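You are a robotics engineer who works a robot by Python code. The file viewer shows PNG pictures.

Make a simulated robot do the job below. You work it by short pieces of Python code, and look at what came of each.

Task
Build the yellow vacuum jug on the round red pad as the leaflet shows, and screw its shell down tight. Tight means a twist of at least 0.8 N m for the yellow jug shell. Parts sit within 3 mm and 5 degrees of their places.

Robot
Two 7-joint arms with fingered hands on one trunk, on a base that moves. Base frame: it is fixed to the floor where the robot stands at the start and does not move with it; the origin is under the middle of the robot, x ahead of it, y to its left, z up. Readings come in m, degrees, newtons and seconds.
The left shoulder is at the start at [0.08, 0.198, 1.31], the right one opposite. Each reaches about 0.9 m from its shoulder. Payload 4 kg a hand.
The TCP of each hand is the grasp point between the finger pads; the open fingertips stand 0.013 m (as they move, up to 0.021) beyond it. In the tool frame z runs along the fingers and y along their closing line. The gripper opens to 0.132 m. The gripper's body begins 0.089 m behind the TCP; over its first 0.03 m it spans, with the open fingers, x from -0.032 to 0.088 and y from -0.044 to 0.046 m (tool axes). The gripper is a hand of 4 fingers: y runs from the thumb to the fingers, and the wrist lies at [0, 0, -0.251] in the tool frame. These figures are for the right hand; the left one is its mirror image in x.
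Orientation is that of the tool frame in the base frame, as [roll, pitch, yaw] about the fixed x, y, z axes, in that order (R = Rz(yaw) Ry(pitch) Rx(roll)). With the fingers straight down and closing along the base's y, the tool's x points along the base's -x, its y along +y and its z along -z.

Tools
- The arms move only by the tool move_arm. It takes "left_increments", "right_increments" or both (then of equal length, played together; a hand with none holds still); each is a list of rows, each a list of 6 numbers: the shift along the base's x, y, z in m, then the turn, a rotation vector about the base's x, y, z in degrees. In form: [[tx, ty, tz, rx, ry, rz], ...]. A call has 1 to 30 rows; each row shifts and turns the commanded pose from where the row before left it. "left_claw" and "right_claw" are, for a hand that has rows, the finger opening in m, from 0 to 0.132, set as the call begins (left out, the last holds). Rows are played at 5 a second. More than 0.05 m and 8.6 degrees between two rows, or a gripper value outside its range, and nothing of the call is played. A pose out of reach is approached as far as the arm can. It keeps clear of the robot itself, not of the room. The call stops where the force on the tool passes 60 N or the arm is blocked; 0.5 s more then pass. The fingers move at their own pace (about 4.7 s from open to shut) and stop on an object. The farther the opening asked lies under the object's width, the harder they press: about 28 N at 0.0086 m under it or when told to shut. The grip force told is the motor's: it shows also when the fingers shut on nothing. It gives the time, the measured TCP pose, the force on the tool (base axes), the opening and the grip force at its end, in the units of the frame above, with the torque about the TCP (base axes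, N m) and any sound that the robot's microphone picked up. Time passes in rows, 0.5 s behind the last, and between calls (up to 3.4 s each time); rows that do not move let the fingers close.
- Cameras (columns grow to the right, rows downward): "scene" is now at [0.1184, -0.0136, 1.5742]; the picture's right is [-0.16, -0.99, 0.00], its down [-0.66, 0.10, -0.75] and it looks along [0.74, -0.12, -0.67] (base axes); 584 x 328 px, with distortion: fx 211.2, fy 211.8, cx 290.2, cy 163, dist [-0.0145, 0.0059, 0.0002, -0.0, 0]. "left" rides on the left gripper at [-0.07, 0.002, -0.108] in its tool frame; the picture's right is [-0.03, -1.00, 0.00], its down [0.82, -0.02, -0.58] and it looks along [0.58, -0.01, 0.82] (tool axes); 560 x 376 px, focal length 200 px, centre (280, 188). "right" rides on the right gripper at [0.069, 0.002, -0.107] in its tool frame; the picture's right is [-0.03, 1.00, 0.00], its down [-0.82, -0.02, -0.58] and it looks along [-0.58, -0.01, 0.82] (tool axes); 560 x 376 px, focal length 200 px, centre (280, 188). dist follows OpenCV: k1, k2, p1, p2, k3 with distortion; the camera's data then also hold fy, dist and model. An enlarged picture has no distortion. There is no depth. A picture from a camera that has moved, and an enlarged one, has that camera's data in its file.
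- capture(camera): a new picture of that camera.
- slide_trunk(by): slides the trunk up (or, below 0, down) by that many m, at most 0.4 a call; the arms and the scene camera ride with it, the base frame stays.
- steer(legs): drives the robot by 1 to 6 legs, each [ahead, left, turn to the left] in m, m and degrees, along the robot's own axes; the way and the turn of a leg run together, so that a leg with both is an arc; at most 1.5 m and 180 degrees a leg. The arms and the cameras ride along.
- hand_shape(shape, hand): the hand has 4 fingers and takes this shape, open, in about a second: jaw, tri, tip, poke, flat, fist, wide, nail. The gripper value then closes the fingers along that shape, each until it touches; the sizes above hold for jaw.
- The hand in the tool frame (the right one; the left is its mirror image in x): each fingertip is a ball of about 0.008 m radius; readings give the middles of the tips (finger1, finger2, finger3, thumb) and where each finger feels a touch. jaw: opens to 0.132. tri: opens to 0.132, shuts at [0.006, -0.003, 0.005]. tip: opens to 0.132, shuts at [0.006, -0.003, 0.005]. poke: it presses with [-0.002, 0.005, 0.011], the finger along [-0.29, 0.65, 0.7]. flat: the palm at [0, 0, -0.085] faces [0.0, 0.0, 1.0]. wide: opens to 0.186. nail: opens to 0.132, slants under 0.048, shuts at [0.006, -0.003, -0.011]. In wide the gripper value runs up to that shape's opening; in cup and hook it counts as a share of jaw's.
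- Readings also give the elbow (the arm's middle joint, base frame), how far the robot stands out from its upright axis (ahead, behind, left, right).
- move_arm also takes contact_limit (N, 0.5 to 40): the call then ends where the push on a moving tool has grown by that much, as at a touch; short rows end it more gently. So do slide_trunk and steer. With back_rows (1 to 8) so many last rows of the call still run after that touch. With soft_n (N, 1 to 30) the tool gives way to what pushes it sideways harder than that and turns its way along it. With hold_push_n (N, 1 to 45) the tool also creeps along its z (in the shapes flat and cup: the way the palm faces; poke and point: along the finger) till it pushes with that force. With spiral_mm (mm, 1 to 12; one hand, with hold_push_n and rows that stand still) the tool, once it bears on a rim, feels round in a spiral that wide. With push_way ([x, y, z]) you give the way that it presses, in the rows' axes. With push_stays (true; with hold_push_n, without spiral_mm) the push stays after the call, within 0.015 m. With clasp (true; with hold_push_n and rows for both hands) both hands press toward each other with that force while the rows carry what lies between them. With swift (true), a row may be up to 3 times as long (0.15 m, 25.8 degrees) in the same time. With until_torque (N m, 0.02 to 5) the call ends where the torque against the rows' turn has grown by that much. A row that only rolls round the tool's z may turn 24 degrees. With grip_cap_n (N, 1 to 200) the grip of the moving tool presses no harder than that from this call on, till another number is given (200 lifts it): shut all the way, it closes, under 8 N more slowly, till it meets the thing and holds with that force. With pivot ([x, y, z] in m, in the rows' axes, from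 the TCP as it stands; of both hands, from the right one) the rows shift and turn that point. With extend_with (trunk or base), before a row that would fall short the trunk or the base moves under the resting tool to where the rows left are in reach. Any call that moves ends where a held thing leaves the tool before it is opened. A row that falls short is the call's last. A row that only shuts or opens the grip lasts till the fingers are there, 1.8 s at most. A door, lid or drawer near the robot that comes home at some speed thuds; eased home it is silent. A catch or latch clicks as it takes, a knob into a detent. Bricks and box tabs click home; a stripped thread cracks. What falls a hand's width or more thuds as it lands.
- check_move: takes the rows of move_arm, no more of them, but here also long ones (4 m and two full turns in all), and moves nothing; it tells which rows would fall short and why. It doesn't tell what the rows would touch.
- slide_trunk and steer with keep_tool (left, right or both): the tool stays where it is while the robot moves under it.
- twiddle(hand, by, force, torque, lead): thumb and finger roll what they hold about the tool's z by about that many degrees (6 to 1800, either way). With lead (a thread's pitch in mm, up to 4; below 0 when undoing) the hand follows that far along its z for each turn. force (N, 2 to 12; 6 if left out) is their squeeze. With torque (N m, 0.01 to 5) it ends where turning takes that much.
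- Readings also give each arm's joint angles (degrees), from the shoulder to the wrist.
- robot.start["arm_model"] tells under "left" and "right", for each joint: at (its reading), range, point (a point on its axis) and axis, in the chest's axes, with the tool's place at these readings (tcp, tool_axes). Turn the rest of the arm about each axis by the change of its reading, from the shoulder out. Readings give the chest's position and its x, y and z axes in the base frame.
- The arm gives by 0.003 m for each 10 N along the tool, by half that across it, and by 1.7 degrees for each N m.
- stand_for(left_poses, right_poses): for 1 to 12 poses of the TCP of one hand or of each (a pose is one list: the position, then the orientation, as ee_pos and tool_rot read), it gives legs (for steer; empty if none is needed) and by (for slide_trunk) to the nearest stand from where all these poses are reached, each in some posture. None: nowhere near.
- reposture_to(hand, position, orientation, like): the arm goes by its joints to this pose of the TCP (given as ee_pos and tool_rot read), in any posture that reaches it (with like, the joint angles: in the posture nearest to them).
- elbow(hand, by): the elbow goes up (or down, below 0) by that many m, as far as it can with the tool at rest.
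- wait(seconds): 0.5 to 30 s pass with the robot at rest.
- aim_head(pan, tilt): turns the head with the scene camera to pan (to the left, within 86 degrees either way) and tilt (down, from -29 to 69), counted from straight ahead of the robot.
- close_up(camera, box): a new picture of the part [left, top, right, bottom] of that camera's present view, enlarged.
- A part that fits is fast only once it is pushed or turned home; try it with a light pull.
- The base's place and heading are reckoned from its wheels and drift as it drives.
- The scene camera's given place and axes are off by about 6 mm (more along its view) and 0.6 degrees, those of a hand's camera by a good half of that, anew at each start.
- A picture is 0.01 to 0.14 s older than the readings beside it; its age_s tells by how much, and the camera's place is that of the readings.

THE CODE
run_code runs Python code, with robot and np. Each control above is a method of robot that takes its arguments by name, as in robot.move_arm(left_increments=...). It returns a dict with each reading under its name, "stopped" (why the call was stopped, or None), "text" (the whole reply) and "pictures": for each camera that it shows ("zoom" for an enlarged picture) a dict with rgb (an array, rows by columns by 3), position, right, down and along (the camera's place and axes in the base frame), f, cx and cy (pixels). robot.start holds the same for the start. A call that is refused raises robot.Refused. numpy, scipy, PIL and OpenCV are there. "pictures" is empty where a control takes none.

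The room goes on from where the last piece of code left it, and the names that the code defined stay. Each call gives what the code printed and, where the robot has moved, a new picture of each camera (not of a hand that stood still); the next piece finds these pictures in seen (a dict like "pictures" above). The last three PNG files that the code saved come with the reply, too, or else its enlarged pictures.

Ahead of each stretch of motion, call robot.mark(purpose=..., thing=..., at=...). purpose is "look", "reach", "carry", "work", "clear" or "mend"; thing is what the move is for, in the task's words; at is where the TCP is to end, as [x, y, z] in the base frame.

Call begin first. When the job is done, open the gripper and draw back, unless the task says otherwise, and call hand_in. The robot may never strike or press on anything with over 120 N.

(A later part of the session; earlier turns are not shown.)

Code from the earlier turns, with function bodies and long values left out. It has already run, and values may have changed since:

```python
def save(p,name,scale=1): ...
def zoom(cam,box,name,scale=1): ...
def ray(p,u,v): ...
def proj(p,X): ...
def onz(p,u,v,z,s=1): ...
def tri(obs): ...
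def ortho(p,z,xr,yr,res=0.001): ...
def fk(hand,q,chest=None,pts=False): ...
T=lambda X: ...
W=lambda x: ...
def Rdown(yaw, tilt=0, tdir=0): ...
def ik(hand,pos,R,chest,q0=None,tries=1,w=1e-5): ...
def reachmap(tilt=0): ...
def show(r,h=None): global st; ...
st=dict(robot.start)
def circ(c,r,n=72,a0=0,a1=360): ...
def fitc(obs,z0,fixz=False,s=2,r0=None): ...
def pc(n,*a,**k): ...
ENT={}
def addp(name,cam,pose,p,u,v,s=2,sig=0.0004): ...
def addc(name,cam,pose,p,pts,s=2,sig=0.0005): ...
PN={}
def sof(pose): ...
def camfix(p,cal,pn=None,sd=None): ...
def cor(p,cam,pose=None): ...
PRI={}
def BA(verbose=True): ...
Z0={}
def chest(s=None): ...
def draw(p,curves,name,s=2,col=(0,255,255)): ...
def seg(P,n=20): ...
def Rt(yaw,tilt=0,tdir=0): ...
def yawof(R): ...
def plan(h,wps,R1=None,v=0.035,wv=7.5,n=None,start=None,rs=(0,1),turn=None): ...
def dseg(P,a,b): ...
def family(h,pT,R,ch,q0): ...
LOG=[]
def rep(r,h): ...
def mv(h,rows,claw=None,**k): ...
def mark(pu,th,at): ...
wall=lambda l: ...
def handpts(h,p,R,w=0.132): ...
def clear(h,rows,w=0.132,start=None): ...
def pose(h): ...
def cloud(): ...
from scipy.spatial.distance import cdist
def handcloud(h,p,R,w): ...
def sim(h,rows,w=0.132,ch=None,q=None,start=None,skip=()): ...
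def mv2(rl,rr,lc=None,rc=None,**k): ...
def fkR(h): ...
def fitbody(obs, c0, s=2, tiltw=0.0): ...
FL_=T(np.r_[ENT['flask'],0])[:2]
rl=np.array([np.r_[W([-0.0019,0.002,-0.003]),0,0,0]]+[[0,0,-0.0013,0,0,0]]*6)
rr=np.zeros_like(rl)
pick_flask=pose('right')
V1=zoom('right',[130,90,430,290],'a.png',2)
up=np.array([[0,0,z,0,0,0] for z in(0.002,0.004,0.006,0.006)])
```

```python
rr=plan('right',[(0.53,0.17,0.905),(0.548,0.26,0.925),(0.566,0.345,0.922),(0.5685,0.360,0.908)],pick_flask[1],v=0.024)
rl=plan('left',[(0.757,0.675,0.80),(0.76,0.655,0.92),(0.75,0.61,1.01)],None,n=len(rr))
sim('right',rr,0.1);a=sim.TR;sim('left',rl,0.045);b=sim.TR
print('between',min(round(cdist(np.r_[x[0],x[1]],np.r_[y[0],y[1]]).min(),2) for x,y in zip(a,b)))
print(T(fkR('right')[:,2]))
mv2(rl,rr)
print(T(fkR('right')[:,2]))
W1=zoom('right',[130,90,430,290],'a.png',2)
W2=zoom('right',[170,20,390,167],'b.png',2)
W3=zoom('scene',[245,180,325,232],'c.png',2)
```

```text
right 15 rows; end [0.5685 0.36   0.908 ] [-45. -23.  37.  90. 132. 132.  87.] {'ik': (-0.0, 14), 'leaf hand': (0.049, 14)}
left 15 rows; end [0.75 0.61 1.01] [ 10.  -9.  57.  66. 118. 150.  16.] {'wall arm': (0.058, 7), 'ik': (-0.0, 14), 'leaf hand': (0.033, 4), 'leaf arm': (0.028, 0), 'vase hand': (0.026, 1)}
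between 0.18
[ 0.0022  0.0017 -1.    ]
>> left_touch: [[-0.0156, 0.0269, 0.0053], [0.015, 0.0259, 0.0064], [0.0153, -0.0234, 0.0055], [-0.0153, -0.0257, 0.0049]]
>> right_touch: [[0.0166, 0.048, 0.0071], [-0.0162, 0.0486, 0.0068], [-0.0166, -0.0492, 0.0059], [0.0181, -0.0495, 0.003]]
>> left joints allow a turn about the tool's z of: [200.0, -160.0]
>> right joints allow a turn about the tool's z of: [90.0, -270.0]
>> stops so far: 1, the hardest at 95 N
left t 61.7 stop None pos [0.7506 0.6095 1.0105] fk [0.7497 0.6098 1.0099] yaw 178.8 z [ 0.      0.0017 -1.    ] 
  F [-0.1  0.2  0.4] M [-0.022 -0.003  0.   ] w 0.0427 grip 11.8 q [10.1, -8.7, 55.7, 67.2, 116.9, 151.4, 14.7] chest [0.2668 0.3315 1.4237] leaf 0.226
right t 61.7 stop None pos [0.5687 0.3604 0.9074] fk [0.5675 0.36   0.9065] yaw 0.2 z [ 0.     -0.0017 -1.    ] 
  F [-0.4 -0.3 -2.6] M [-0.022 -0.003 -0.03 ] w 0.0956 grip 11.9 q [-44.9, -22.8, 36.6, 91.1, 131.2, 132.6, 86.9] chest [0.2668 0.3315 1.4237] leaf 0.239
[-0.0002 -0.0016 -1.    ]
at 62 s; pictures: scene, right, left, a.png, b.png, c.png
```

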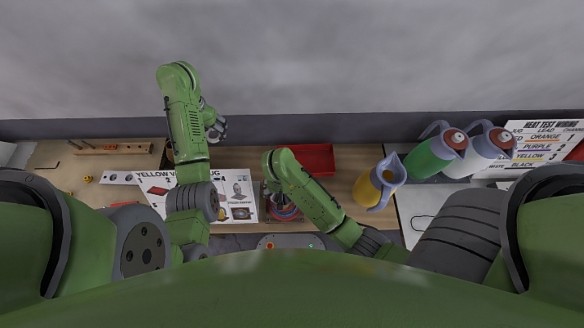

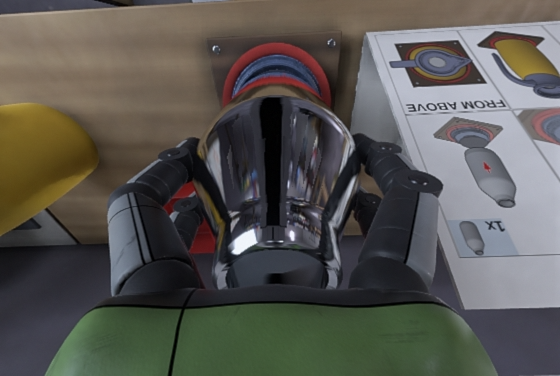

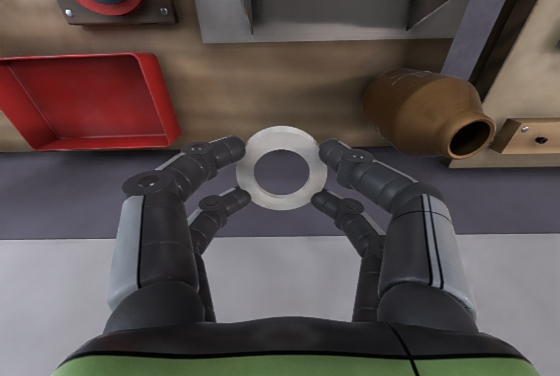

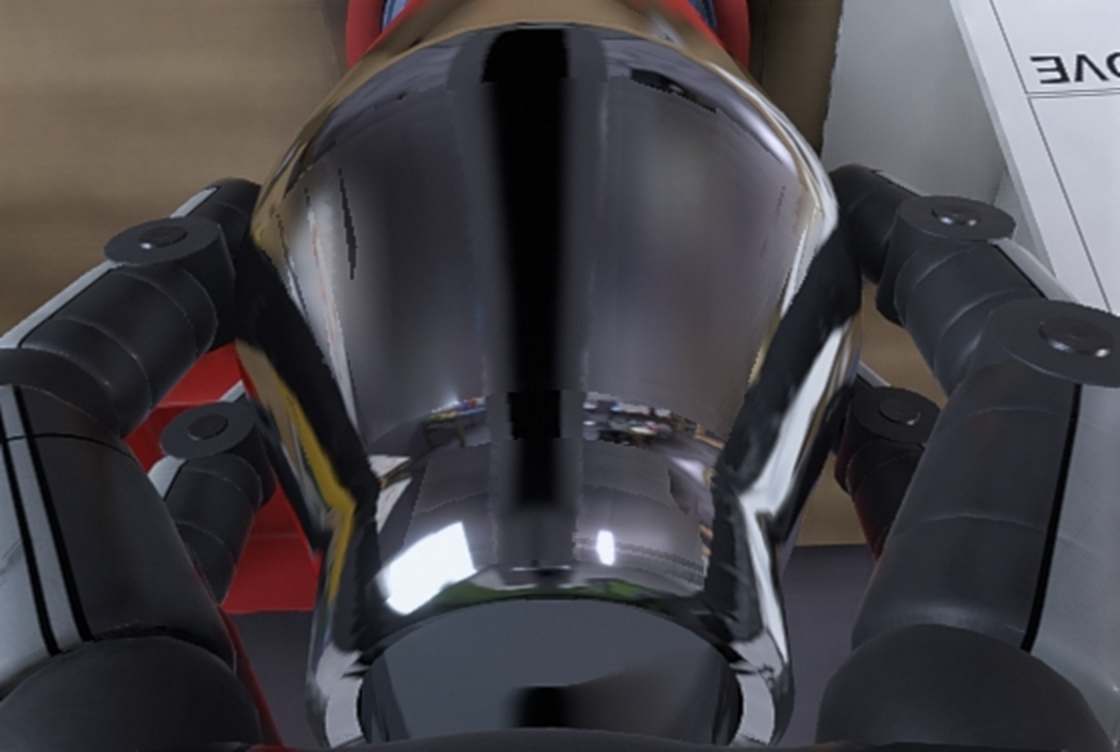

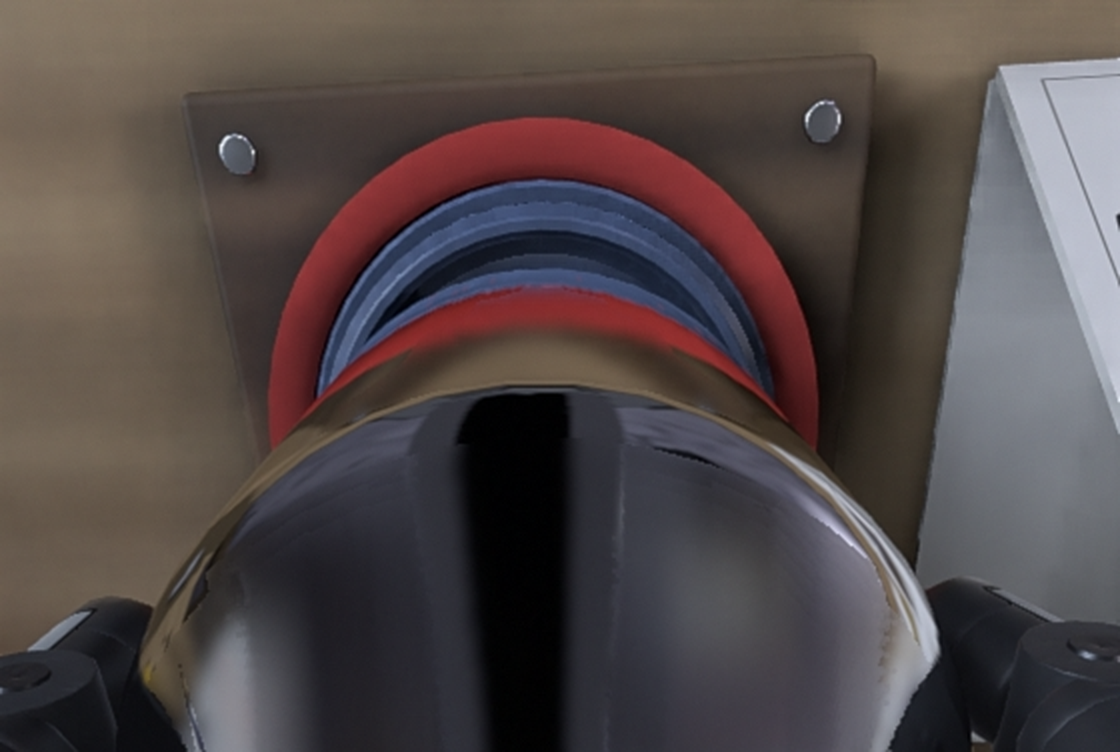

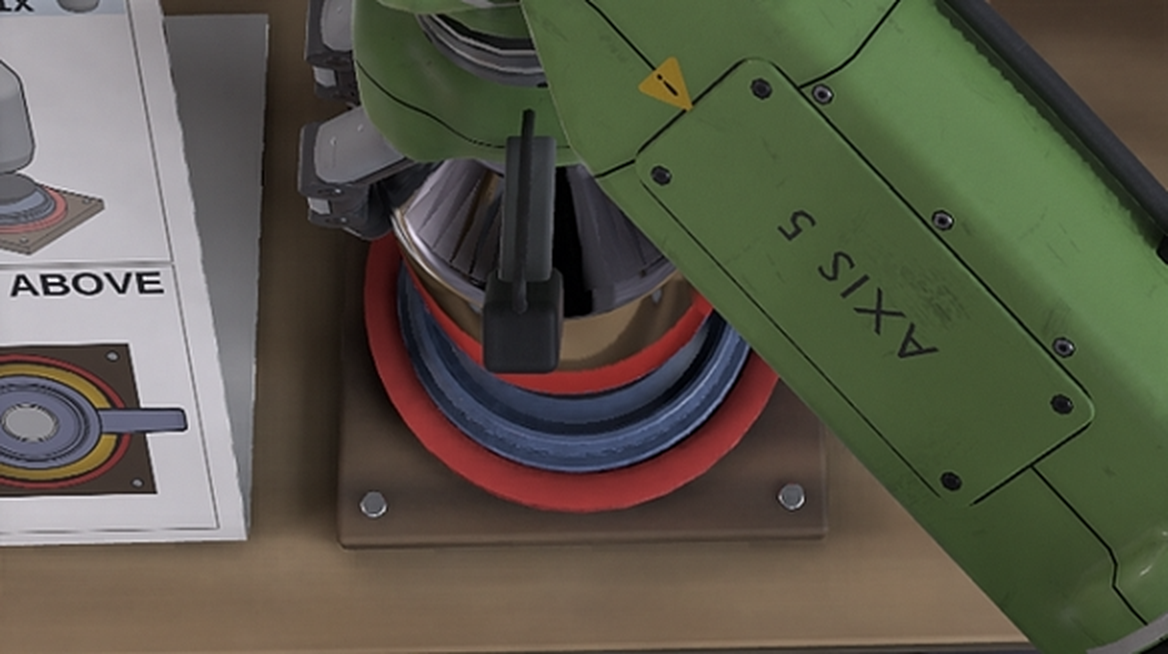

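```python
addp('NR','right',14,W2,237,154);addp('NL','right',14,W2,824,122)
addc('pad.out','right',14,W2,[(540,117),(268,410),(819,410),(350,205),(735,200)])
addp('NR','scene',14,W3,791,495);addp('NL','scene',14,W3,373,504)
addp('NR','right',13,V1,986,9)
BA(['pad','base3','flask'])
print(T(PN['right',13][:3]),T(PN['right',14][:3]))
p=cor(W2,'right',14)
R13=pick_flask[1];p13=np.array([l for l in LOG if l['clock']==56.9][0]['right_ee_pos'])+PN['right',13][:3]
loc=R13.T@(np.r_[ENT['flask'],0.699]-p13);print('flask bottom in tool',loc)
b=np.array(st['right_ee_pos'])+PN['right',14][:3]+pose('right')[1]@loc;print('bottom now',T(b))
draw(p,[circ(b+[0,0,0.02],0.0515),circ(b+[0,0,0.147],0.0524)],'a.png')
draw(cor(W3,'scene',14),[circ(b+[0,0,0.02],0.0515),circ(b+[0,0,0.147],0.0524)],'b.png')
```

```text
left [-0.0024 -0.0016  0.0024] [ 0.0496  0.1271 -0.1584] -0.0011 +- [0.0004 0.0006 0.0008]
right [ 0.0014  0.0015 -0.009 ] [-0.0401  0.2016  0.0246] 0.0002 +- [0.0006 0.0008 0.001 ]
scene [0.0025 0.0017 0.002 ] [-0.5074  0.0685  0.5828] -0.0006 +- [0.0016 0.0018 0.0029]
('sd', 1) [0.0001 0.0001 0.0006]
('sd', 0) [0.0036 0.0034 0.0157]
pad [0.5691 0.3589] +- [0.0006 0.0005]
pad.in [0.7215 0.0641] +- [0.0011 0.0002]
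flask [0.5299 0.1583] +- [0.0008 0.0008]
flask.in [0.9111 0.0195] +- [0.0013 0.0001]
flask.top [0.9125 0.0234] +- [0.0016 0.0002]
flask.sh [0.8464 0.0524] +- [0.0022 0.0005]
flask.bot [0.7187 0.0509] +- [0.0044 0.0007]
pad.out [0.7247 0.0758] +- [0.0008 0.0001]
pad.in2 [0.7227 0.0642] +- [0.0008 0.0002]
base3 [0.569  0.3596] +- [0.0007 0.0007]
base3.boss [0.7531 0.0231] +- [0.0019 0.0001]
base3.bossin [0.7529 0.0199] +- [0.002  0.0001]
rms 0.54 bad []
[-0.0003 -0.0001 -0.0001] [ 0.0007 -0.0005 -0.0005]
flask bottom in tool [-0.0009 -0.0017  0.1371]
bottom now [0.571  0.3582 0.7704]
at 62 s; pictures: a.png, b.png
```

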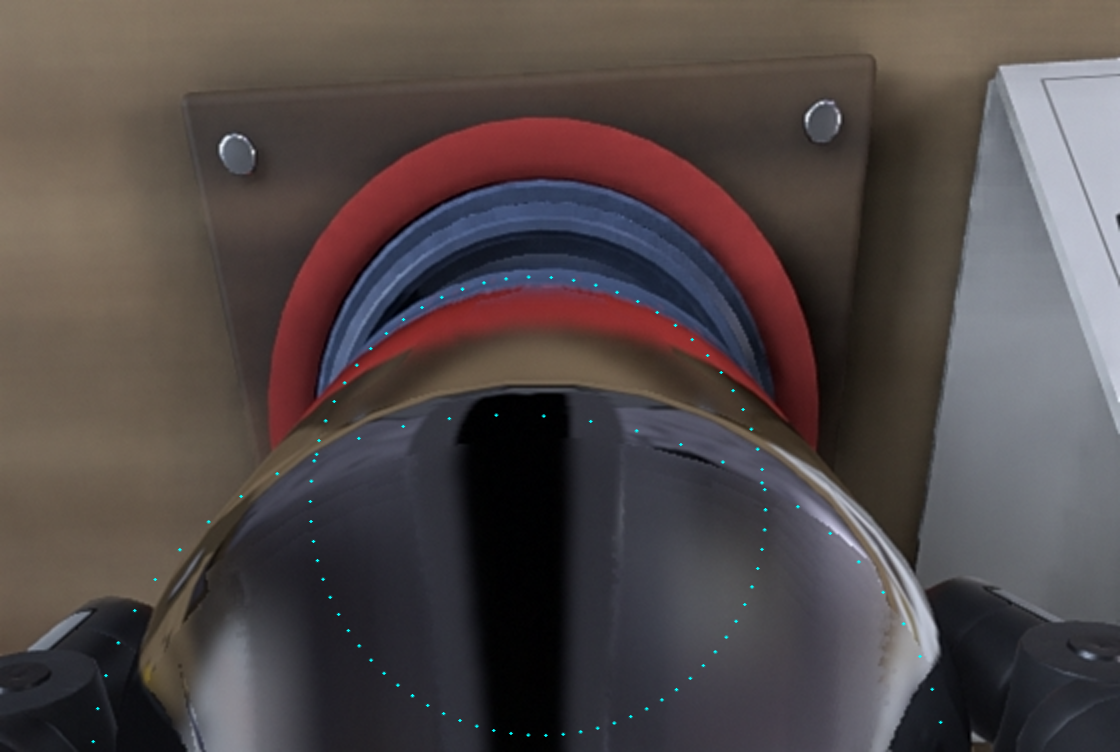

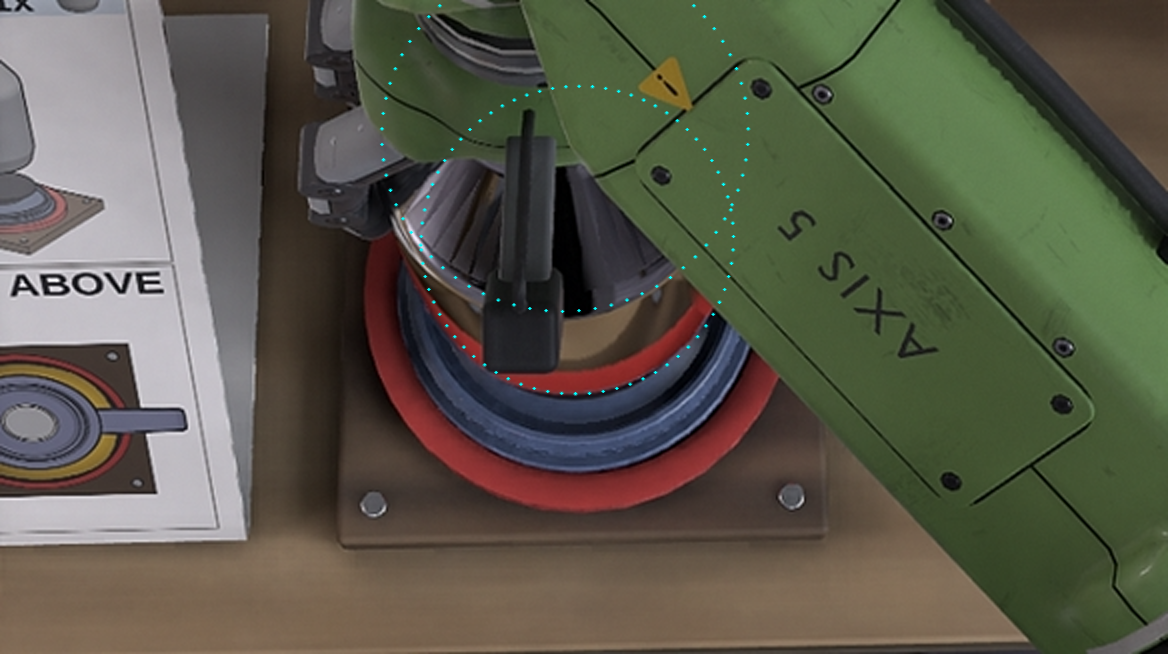

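```python
rows=[np.r_[W([-0.0007,0.0005,-0.004]),0,0,0],[0,0,-0.004,0,0,0],[0,0,-0.003,0,0,0]]+[[0,0,-0.0013,0,0,0]]*9
mv('right',rows,contact_limit=4)
X1=zoom('right',[170,20,390,167],'a.png',2)
X2=zoom('scene',[245,180,325,232],'b.png',2)
```

```text
>> left_touch: [[-0.0161, 0.0272, 0.005], [0.0151, 0.0262, 0.0059], [0.0147, -0.0235, 0.0048], [-0.0155, -0.0253, 0.0053]]
>> right_touch: [[0.0167, 0.0485, 0.0075], [-0.0176, 0.0479, 0.0073], [-0.017, -0.049, 0.0056], [0.0182, -0.0485, 0.0022]]
>> right joints allow a turn about the tool's z of: [80.0, -270.0]
>> stops so far: 1, the hardest at 95 N
>> stopped in row 10 (right hand): the force on the tool changed by as much as was asked; the commanded pose now lies on the row's line, as far along as the tool got
right t 64.1 stop stopped in row 10 (right hand): the force on the tool changed by as much as was asked; the commanded pose now lies on the row's line, as far along as the tool got pos [0.5681 0.3609 0.8913] fk [0.5668 0.3608 0.8907] yaw 0.2 z [ 0.0017  0.     -1.    ] 
  F [-0.1  0.2 -1.6] M [ 0.042 -0.007  0.01 ] w 0.0955 grip 11.6 q [-45.0, -21.7, 33.7, 90.6, 134.0, 128.5, 89.6] chest [0.2669 0.3316 1.4237] leaf 0.226
at 64 s; pictures: scene, right, a.png, b.png
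```

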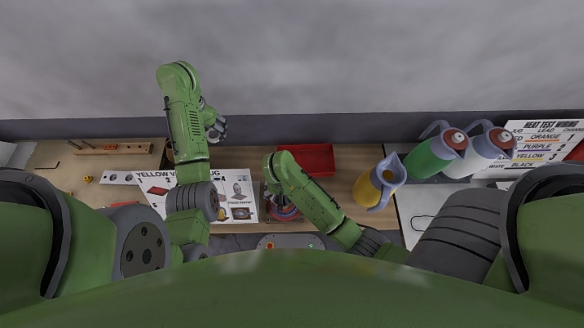

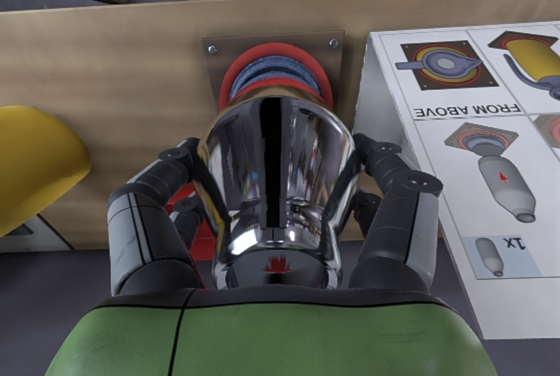

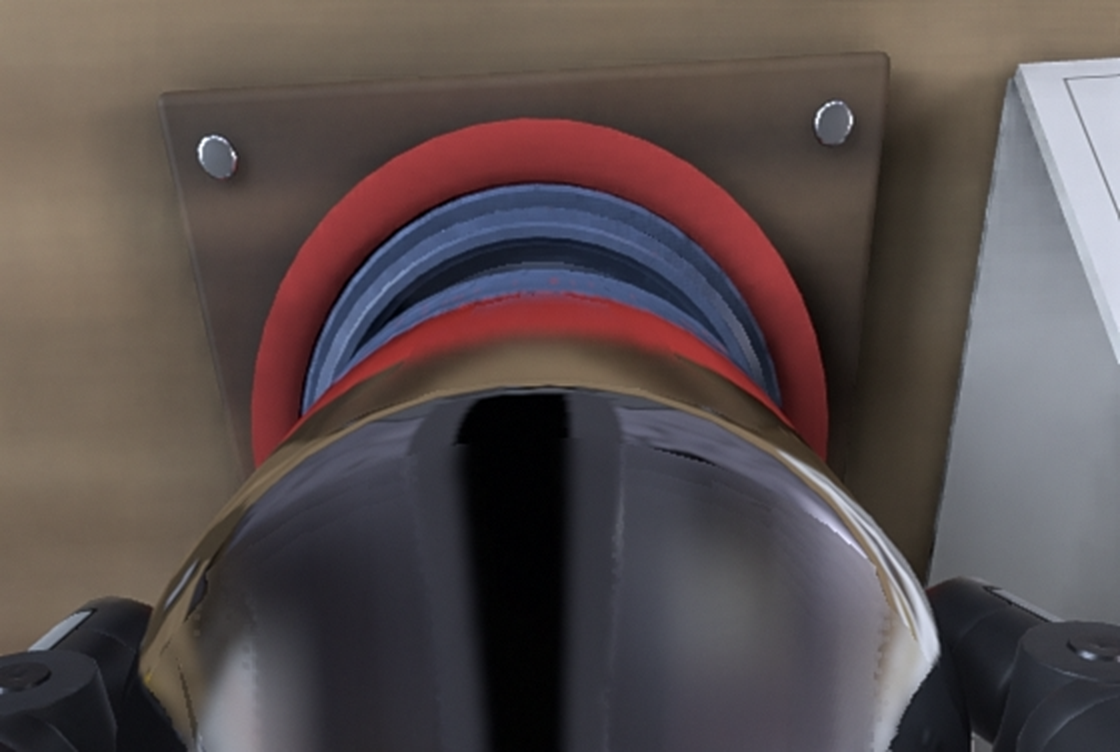

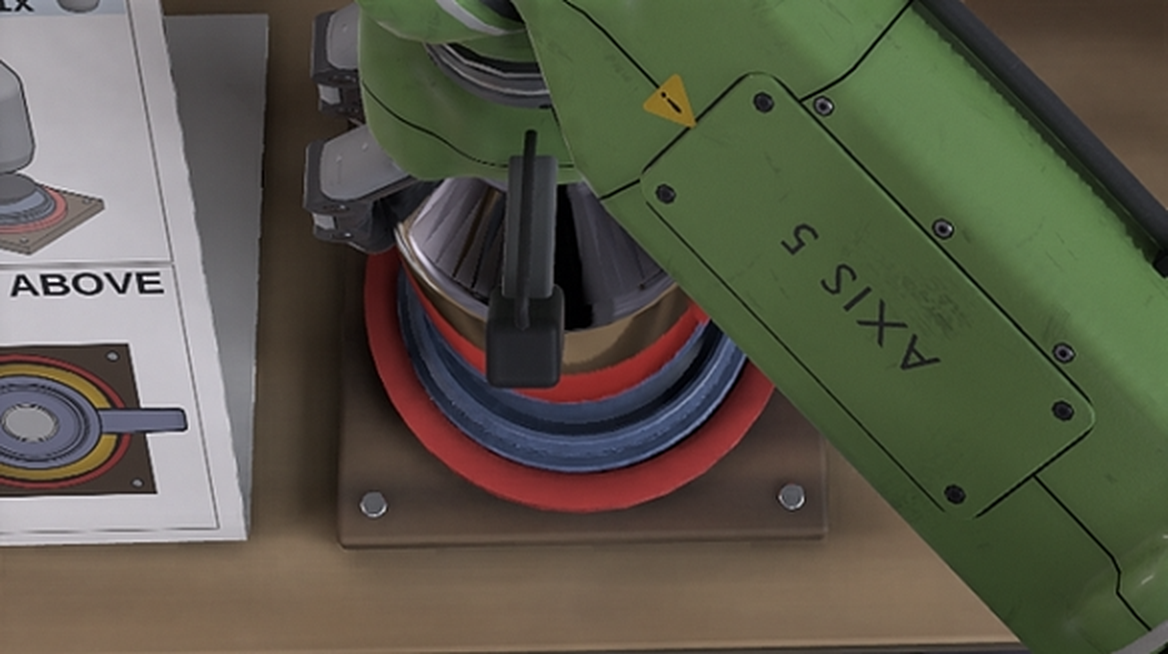

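```python
pr=T(pose('right')[0])
rr=np.r_[[[0,0,-0.0005,0,0,0]],np.zeros((5,6)),plan('right',[(pr[0],pr[1],1.0)],v=0.03)]
mark('clear','glass flask',(pr[0],pr[1],1.0))
mv('right',rr,claw=0.132)
Y1=zoom('right',[170,20,390,200],'a.png',2)
Y2=zoom('scene',[245,175,325,232],'b.png',2)
```

```text
>> left_touch: [[-0.0163, 0.0259, 0.0049], [0.0146, 0.0258, 0.0049], [0.015, -0.0242, 0.0047], [-0.0148, -0.0246, 0.005]]
>> right joints allow a turn about the tool's z of: [110.0, -260.0]
>> stops so far: 1, the hardest at 95 N
right t 68.2 stop None pos [0.5682 0.3609 0.9991] fk [0.5675 0.3606 0.9979] yaw 0.2 z [ 0.0017  0.     -1.    ] 
  F [ 0.9 -0.4  0.2] M [-0.011 -0.02  -0.01 ] w 0.1312 grip 0.1 q [-45.0, -31.5, 59.5, 87.2, 114.8, 153.9, 70.6] chest [0.2664 0.3309 1.4266] leaf 0.318
at 68 s; pictures: scene, right, a.png, b.png
```

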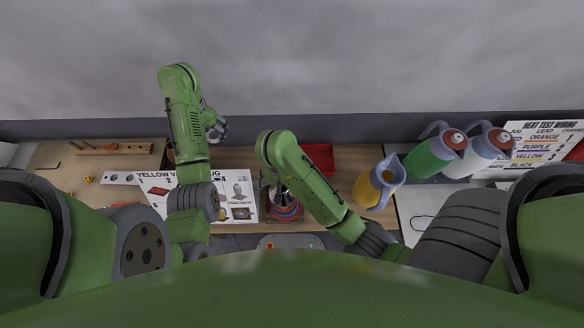

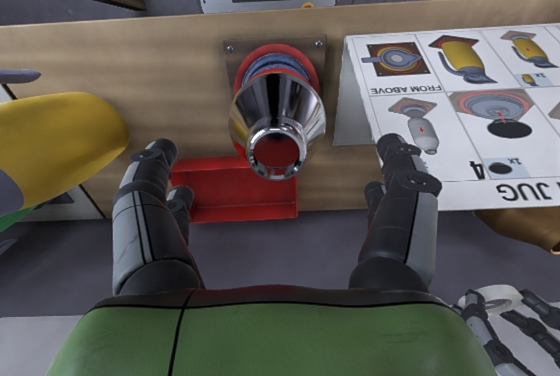

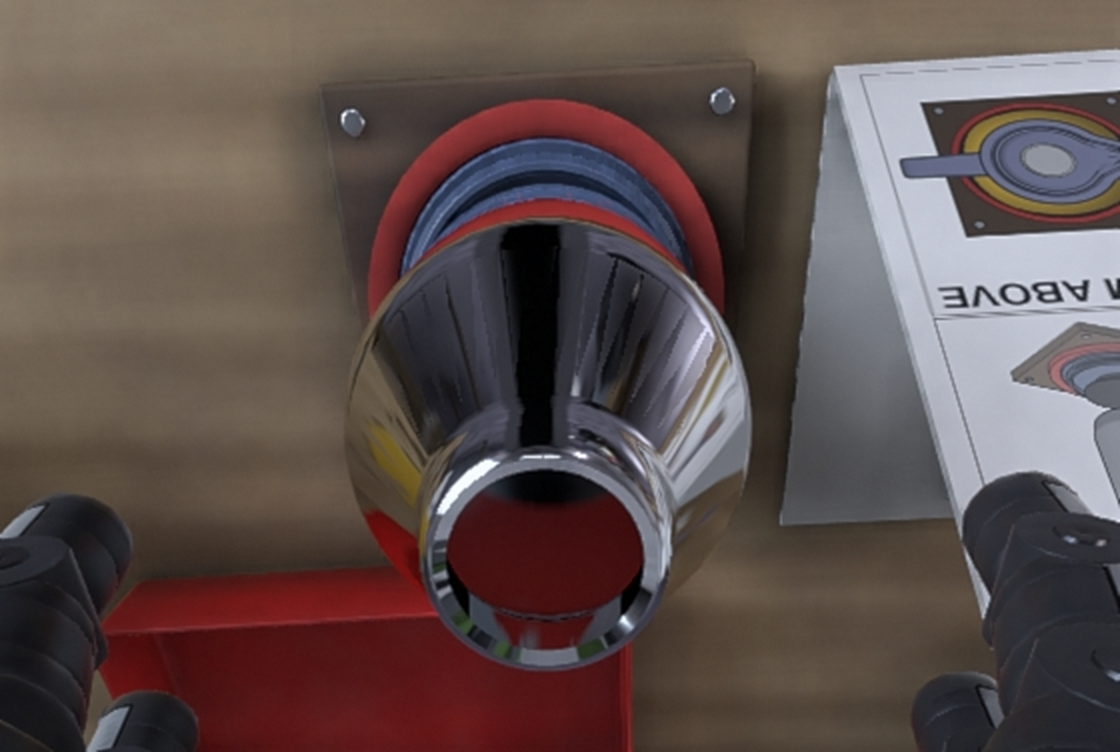

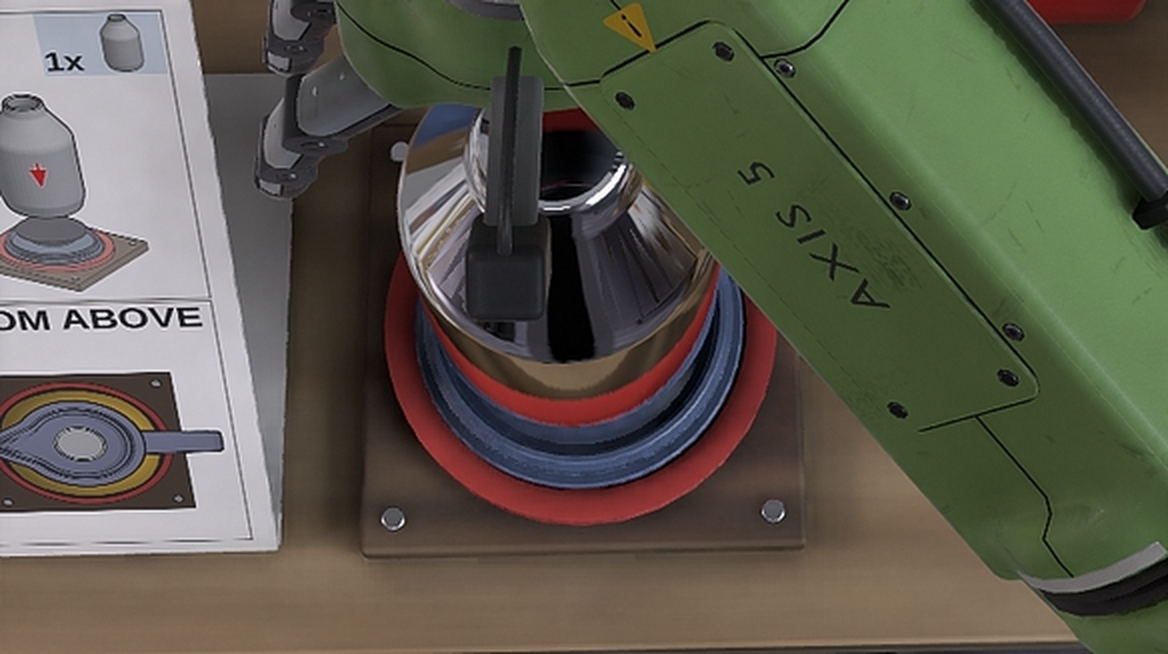

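```python
addp('NR','right',16,Y1,352,122);addp('NL','right',16,Y1,722,101);addp('standc','right',16,Y1,783,525)
addp('NR','scene',16,Y2,773,511);addp('NL','scene',16,Y2,393,519)
addc('fl2.in','right',16,Y1,[(545,469),(446,560),(644,560),(545,651),(474,497),(616,497),(474,623),(616,623)]);PRI[('fl2.in',1)]=(0.0195,0.0001);PRI[('fl2.in',0)]=(0.965,0.001);Z0['fl2.in']=0.965
BA(['fl2','pad','shell','spout'])
F2c=T(np.r_[ENT['fl2'],0])[:2];SHc=T(np.r_[ENT['shell'],0])[:2];sp=T(ENT['spout'])[:2]-SHc;sy=np.degrees(np.arctan2(sp[1],sp[0]));print(sy)
FLK=(*F2c,0.775)
rr=plan('right',[(0.58,0.25,1.015),(0.61,0.06,1.025),(*SHc,1.022)],Rt(sy+180),v=0.04,wv=8.5)
rl=plan('left',[(0.68,0.50,1.018),(0.59,0.38,1.008),(*F2c,0.995)],Rt(179),n=len(rr)-4);rl=np.r_[np.zeros((4,6)),rl]
sim('right',rr,0.132);a=sim.TR;sim('left',rl,0.045);b=sim.TR
print('between',[float(round(cdist(np.r_[x[0],x[1]],np.r_[y[0],y[1]]).min(),2)) for x,y in zip(a,b)])
print(robot.check_move(left_increments=rl.tolist(),right_increments=rr.tolist())['text'])
```

```text
left [-0.0024 -0.0016  0.0022] [ 0.0333  0.128  -0.1557] -0.0013 +- [0.0004 0.0006 0.0008]
right [ 0.0012  0.0016 -0.0093] [-0.0363  0.2081  0.0293] 0.0009 +- [0.0006 0.0007 0.001 ]
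scene [0.0025 0.002  0.0016] [-0.4838  0.0654  0.578 ] -0.001 +- [0.0016 0.0018 0.0029]
('sd', 1) [-0.      0.0002  0.0009]
('sd', 0) [0.0035 0.0036 0.0159]
pad [0.5689 0.3589] +- [0.0005 0.0005]
pad.in [0.7217 0.0642] +- [0.001  0.0002]
shell [ 0.622  -0.0163] +- [0.001 0.001]
shell.hole [0.9434 0.0204] +- [0.0013 0.0003]
shell.seam [0.9083 0.0537] +- [0.0014 0.0005]
shell.bot [0.6997 0.0636] +- [0.001  0.0007]
spout [ 0.7041 -0.0423  0.9722] +- [0.0015 0.0023 0.0021]
shell.rim [0.9716 0.0533] +- [0.0012 0.0004]
pad.out [0.7248 0.0759] +- [0.0008 0.0001]
pad.in2 [0.7229 0.0642] +- [0.0008 0.0002]
fl2 [0.5694 0.3604] +- [0.0008 0.0007]
fl2.in [0.9648 0.0195] +- [0.0009 0.0001]
rms 0.54 bad []
-17.59671796229142
right 22 rows; end [ 0.622  -0.0163  1.022 ] [  30.  -51.   94.   63.  130.  135. -152.] {'ik': (-0.0, 21), 'shell hand': (0.035, 18), 'flask hand': (0.03, 3)}
left 22 rows; end [0.5694 0.3604 0.995 ] [-38. -33.  51.  99. 108. 162.  53.] {'ik': (-0.0, 21), 'leaf hand': (0.041, 12), 'flask hand': (0.026, 20)}
between [0.16, 0.17, 0.19, 0.21, 0.23, 0.24, 0.24, 0.25, 0.25, 0.25, 0.25, 0.24, 0.23, 0.23, 0.22, 0.21, 0.21, 0.21, 0.21, 0.21, 0.22, 0.22]
right hand would fall short: row 15, 16, 17, 18, 19, 20, 21, 22 (row 15: the arm would meet the robot's body; short by 0.016 m and 7.0 degrees; another posture of the arm reaches the last pose; with extend_with the robot looks for a place from which the rows are in reach)
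left fingertips at the last pose, as now bent (base frame): [[0.641, -0.049, 0.99], [0.67, -0.069, 0.99], [0.705, -0.023, 0.99], [0.676, 0.0, 0.99]]
right fingertips at the last pose, as now bent (base frame): [[0.45, -0.432, 1.016], [0.428, -0.403, 1.016], [0.545, -0.315, 1.017], [0.568, -0.344, 1.017]]
at 68 s; pictures: scene
```

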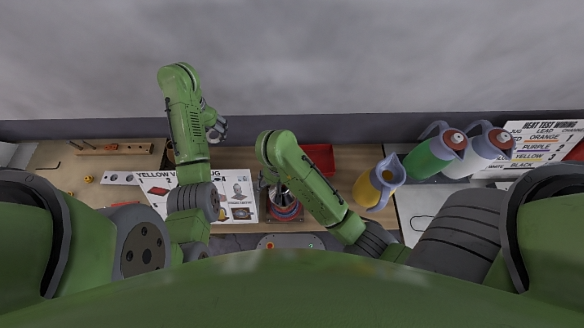

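```python
rl=plan('left',[(0.68,0.50,1.016),(0.59,0.38,1.005),(*F2c,0.993)],Rt(179),v=0.032);rl=np.r_[np.zeros((2,6)),rl]
rr=plan('right',[(0.585,0.25,1.002),(0.61,0.14,1.002)],Rt(40),n=len(rl)-3);rr=np.r_[rr,np.zeros((3,6))]
sim('right',rr,0.132);a=sim.TR;sim('left',rl,0.045);b=sim.TR
print('between',[float(round(cdist(np.r_[x[0],x[1]],np.r_[y[0],y[1]]).min(),2)) for x,y in zip(a,b)])
t=robot.check_move(left_increments=rl.tolist(),right_increments=rr.tolist())['text'];print(t)
if t.startswith('every row'):
    mark('carry','white ring',(*F2c,0.977))
    mv2(rl,rr)
    AA1=zoom('left',[190,95,370,215],'a.png',2)
    AA2=zoom('left',[170,20,390,167],'b.png',2)
    AA3=zoom('right',[450,220,560,320],'c.png',2)
```

```text
right 14 rows; end [0.61  0.14  1.002] [ -0. -54.  77.  87. 126. 141.  -3.] {'ik': (-0.0, 13), 'shell hand': (0.027, 10), 'flask hand': (0.023, 3)}
left 14 rows; end [0.5694 0.3604 0.993 ] [-38. -32.  50. 100. 108. 162.  54.] {'ik': (-0.0, 13), 'leaf hand': (0.039, 7), 'flask hand': (0.023, 12)}
between [0.16, 0.17, 0.18, 0.18, 0.17, 0.16, 0.15, 0.15, 0.14, 0.13, 0.11, 0.09, 0.08, 0.07]
every row is in reach
left fingertips at the last pose, as now bent (base frame): [[0.64, -0.049, 0.988], [0.67, -0.069, 0.988], [0.704, -0.023, 0.988], [0.676, -0.001, 0.988]]
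right fingertips at the last pose, as now bent (base frame): [[0.554, -0.168, 0.996], [0.59, -0.165, 0.996], [0.602, -0.31, 0.997], [0.565, -0.315, 0.997]]
>> left_touch: [[-0.0156, 0.0259, 0.0043], [0.0154, 0.0262, 0.0065], [0.0153, -0.0244, 0.005], [-0.0149, -0.0254, 0.0053]]
>> left joints allow a turn about the tool's z of: [250.0, -120.0]
>> right joints allow a turn about the tool's z of: [190.0, -170.0]
>> stops so far: 1, the hardest at 95 N
left t 71.5 stop None pos [0.5693 0.3593 0.994 ] fk [0.569  0.3589 0.9945] yaw 178.8 z [ 0.      0.0017 -1.    ] 
  F [-0.7  0.3 -0.3] M [0.005 0.028 0.   ] w 0.0431 grip 12.1 q [-37.8, -30.8, 47.8, 101.1, 105.3, 164.3, 51.1] chest [0.2665 0.3298 1.4281] leaf 0.278
right t 71.5 stop None pos [0.6117 0.1379 1.0017] fk [0.612  0.1377 1.0026] yaw 39.9 z [-0.0036  0.0016 -1.    ] 
  F [-0.3  0.1  0.4] M [0.   0.   0.03] w 0.1312 grip 0.1 q [0.1, -52.7, 75.5, 86.8, 124.8, 141.7, -4.1] chest [0.2665 0.3298 1.4281] leaf 0.444
at 72 s; pictures: scene, right, left, a.png, b.png, c.png
```

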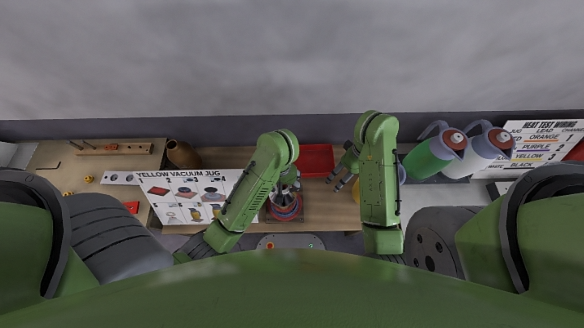

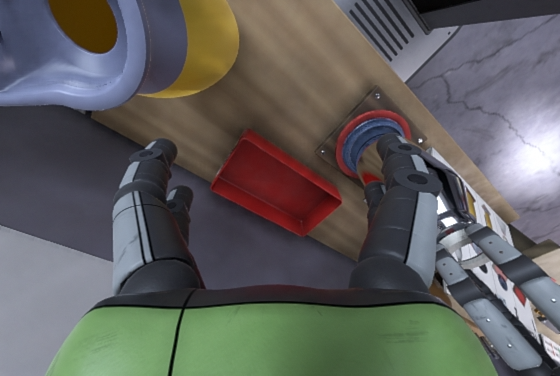

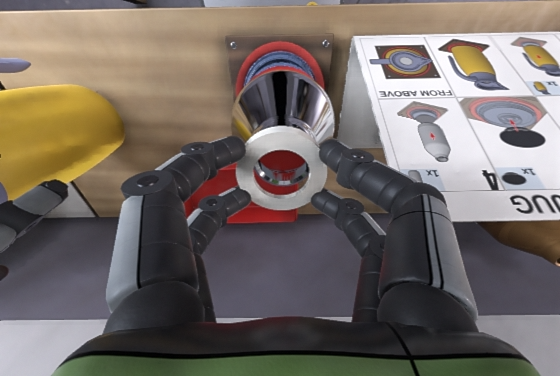

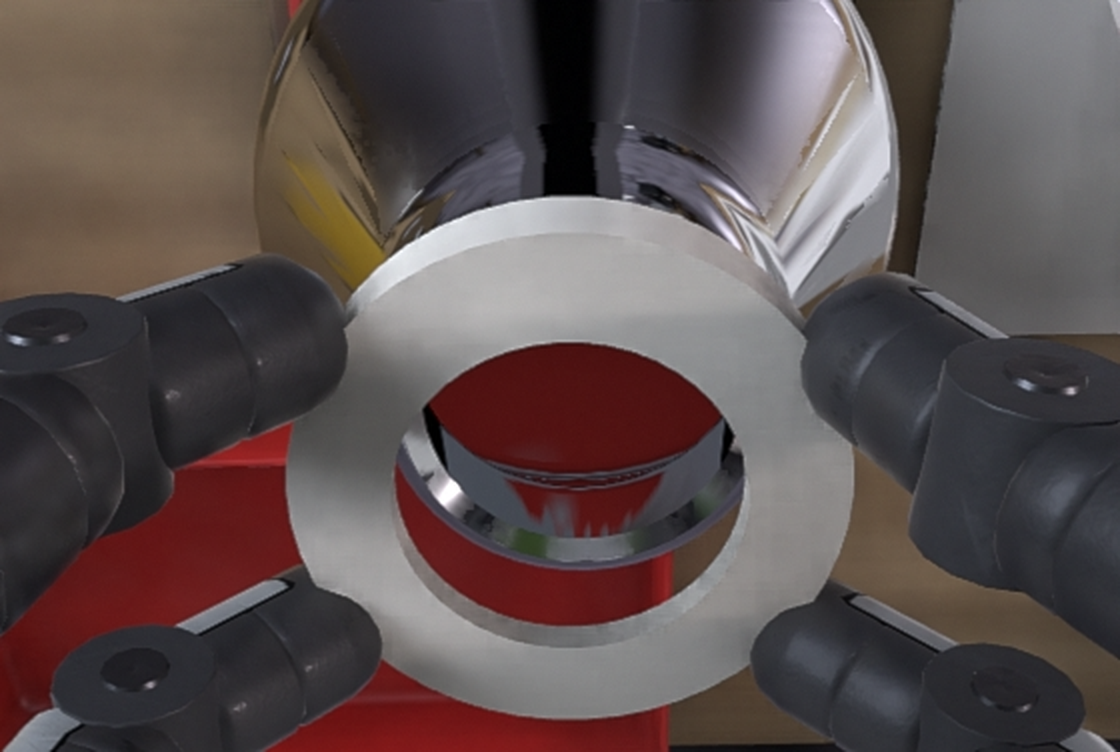

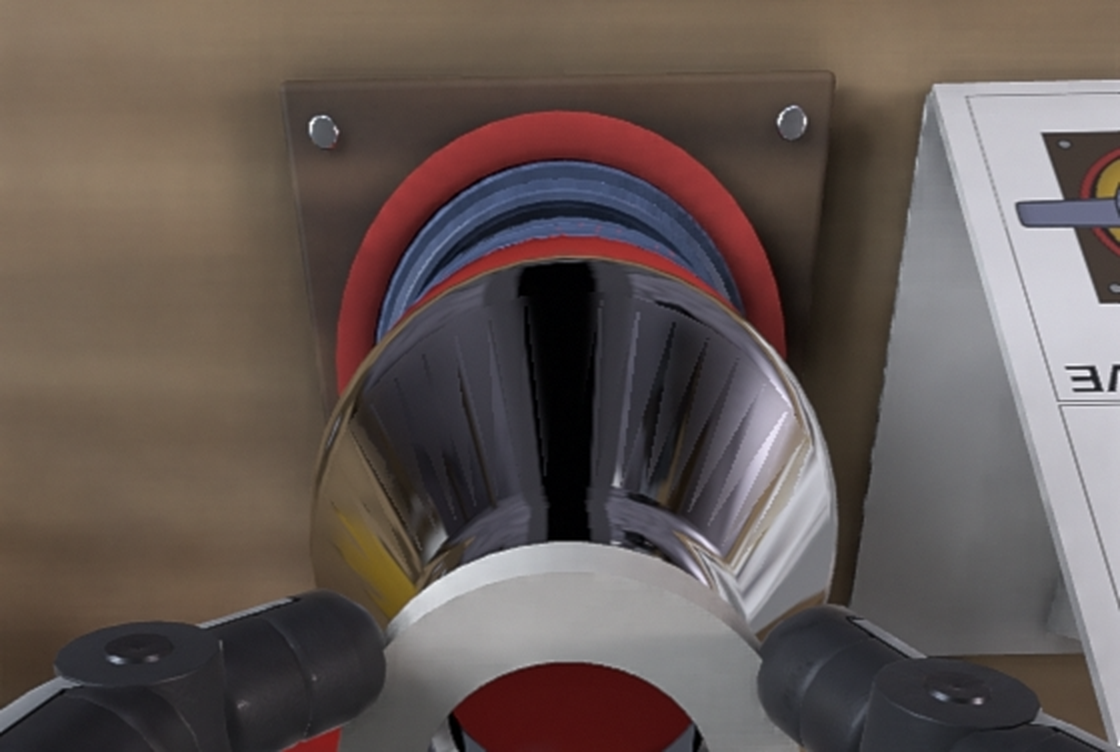

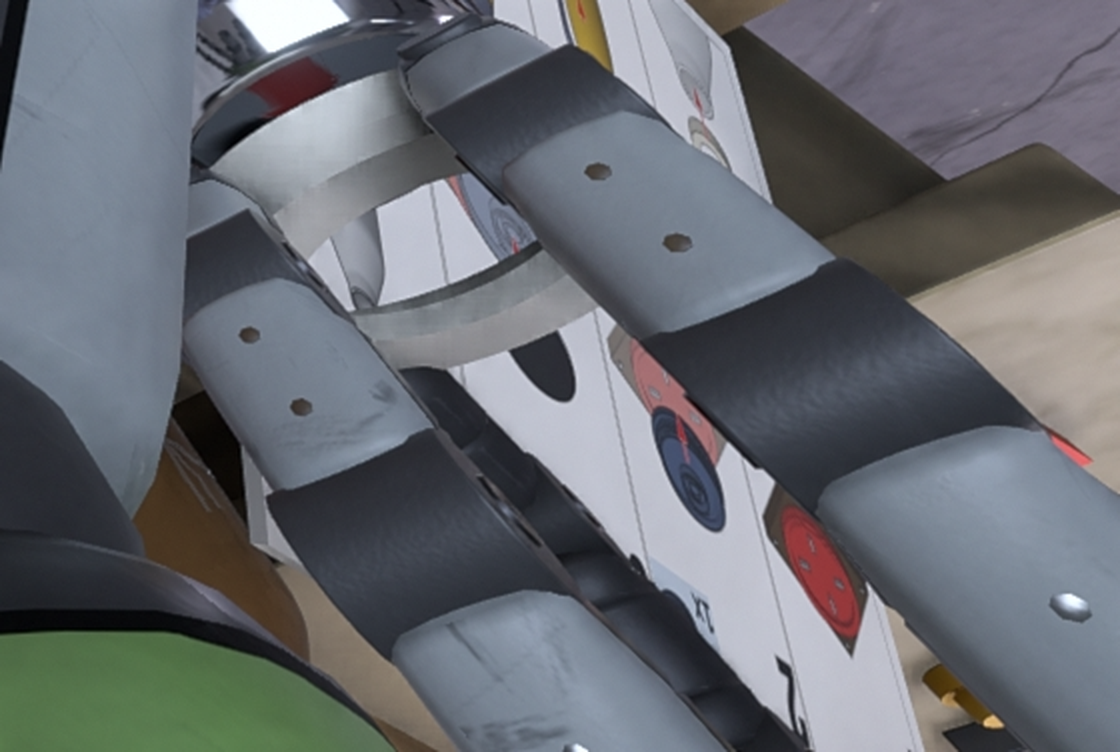

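```python
AA4=zoom('right',[300,75,440,169],'a.png',2)
AA5=zoom('right',[0,0,250,168],'b.png',2)
addp('NR','left',17,AA2,323,131);addp('NL','left',17,AA2,792,123)
addc('fl2.in','left',17,AA1,[(575,539),(423,408),(734,420),(460,485),(690,492),(515,527),(640,526)])
BA(['fl2','pad'])
p=cor(AA1,'left',17)
ob=[(p,0,0.0299,[(571,232),(286,478),(854,478),(572,720),(385,303),(760,303),(400,668),(740,670)]),(p,0,0.019,[(571,342),(391,495),(750,495),(571,647)])]
x=fitbody(ob,(0.57,0.36,0.987));x=fitbody(ob,(0.57,0.36,0.987),tiltw=1)
draw(p,[circ([*ENT['fl2'],ENT['fl2.in'][0]],0.0195),circ([*ENT['fl2'],ENT['fl2.in'][0]-0.001],0.0236),circ([*ENT['fl2'],0.90],0.0524)],'c.png')
```

```text
left [-0.0024 -0.0014  0.0019] [ 0.0135  0.1137 -0.1488] -0.0008 +- [0.0004 0.0005 0.0008]
right [ 0.0012  0.0013 -0.0096] [-0.058   0.204   0.0595] 0.0009 +- [0.0005 0.0007 0.0009]
scene [0.0026 0.0023 0.0015] [-0.4745  0.0664  0.6063] -0.0011 +- [0.0016 0.0017 0.0029]
('sd', 1) [-0.0002  0.0003  0.0006]
('sd', 0) [0.0034 0.0039 0.0155]
pad [0.5685 0.3588] +- [0.0005 0.0005]
pad.in [0.7219 0.0642] +- [0.001  0.0002]
pad.out [0.725  0.0758] +- [0.0008 0.0001]
pad.in2 [0.7231 0.0642] +- [0.0008 0.0002]
fl2 [0.569  0.3603] +- [0.0007 0.0006]
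fl2.in [0.9644 0.0195] +- [0.0009 0.0001]
rms 0.54 bad []
centre [0.5699 0.359  0.9872] tilt deg [ 0.22 -0.54] err 0.00025
centre [0.5699 0.359  0.9871] tilt deg [ 0. -0.] err 0.00025
at 72 s; pictures: a.png, b.png, c.png
```

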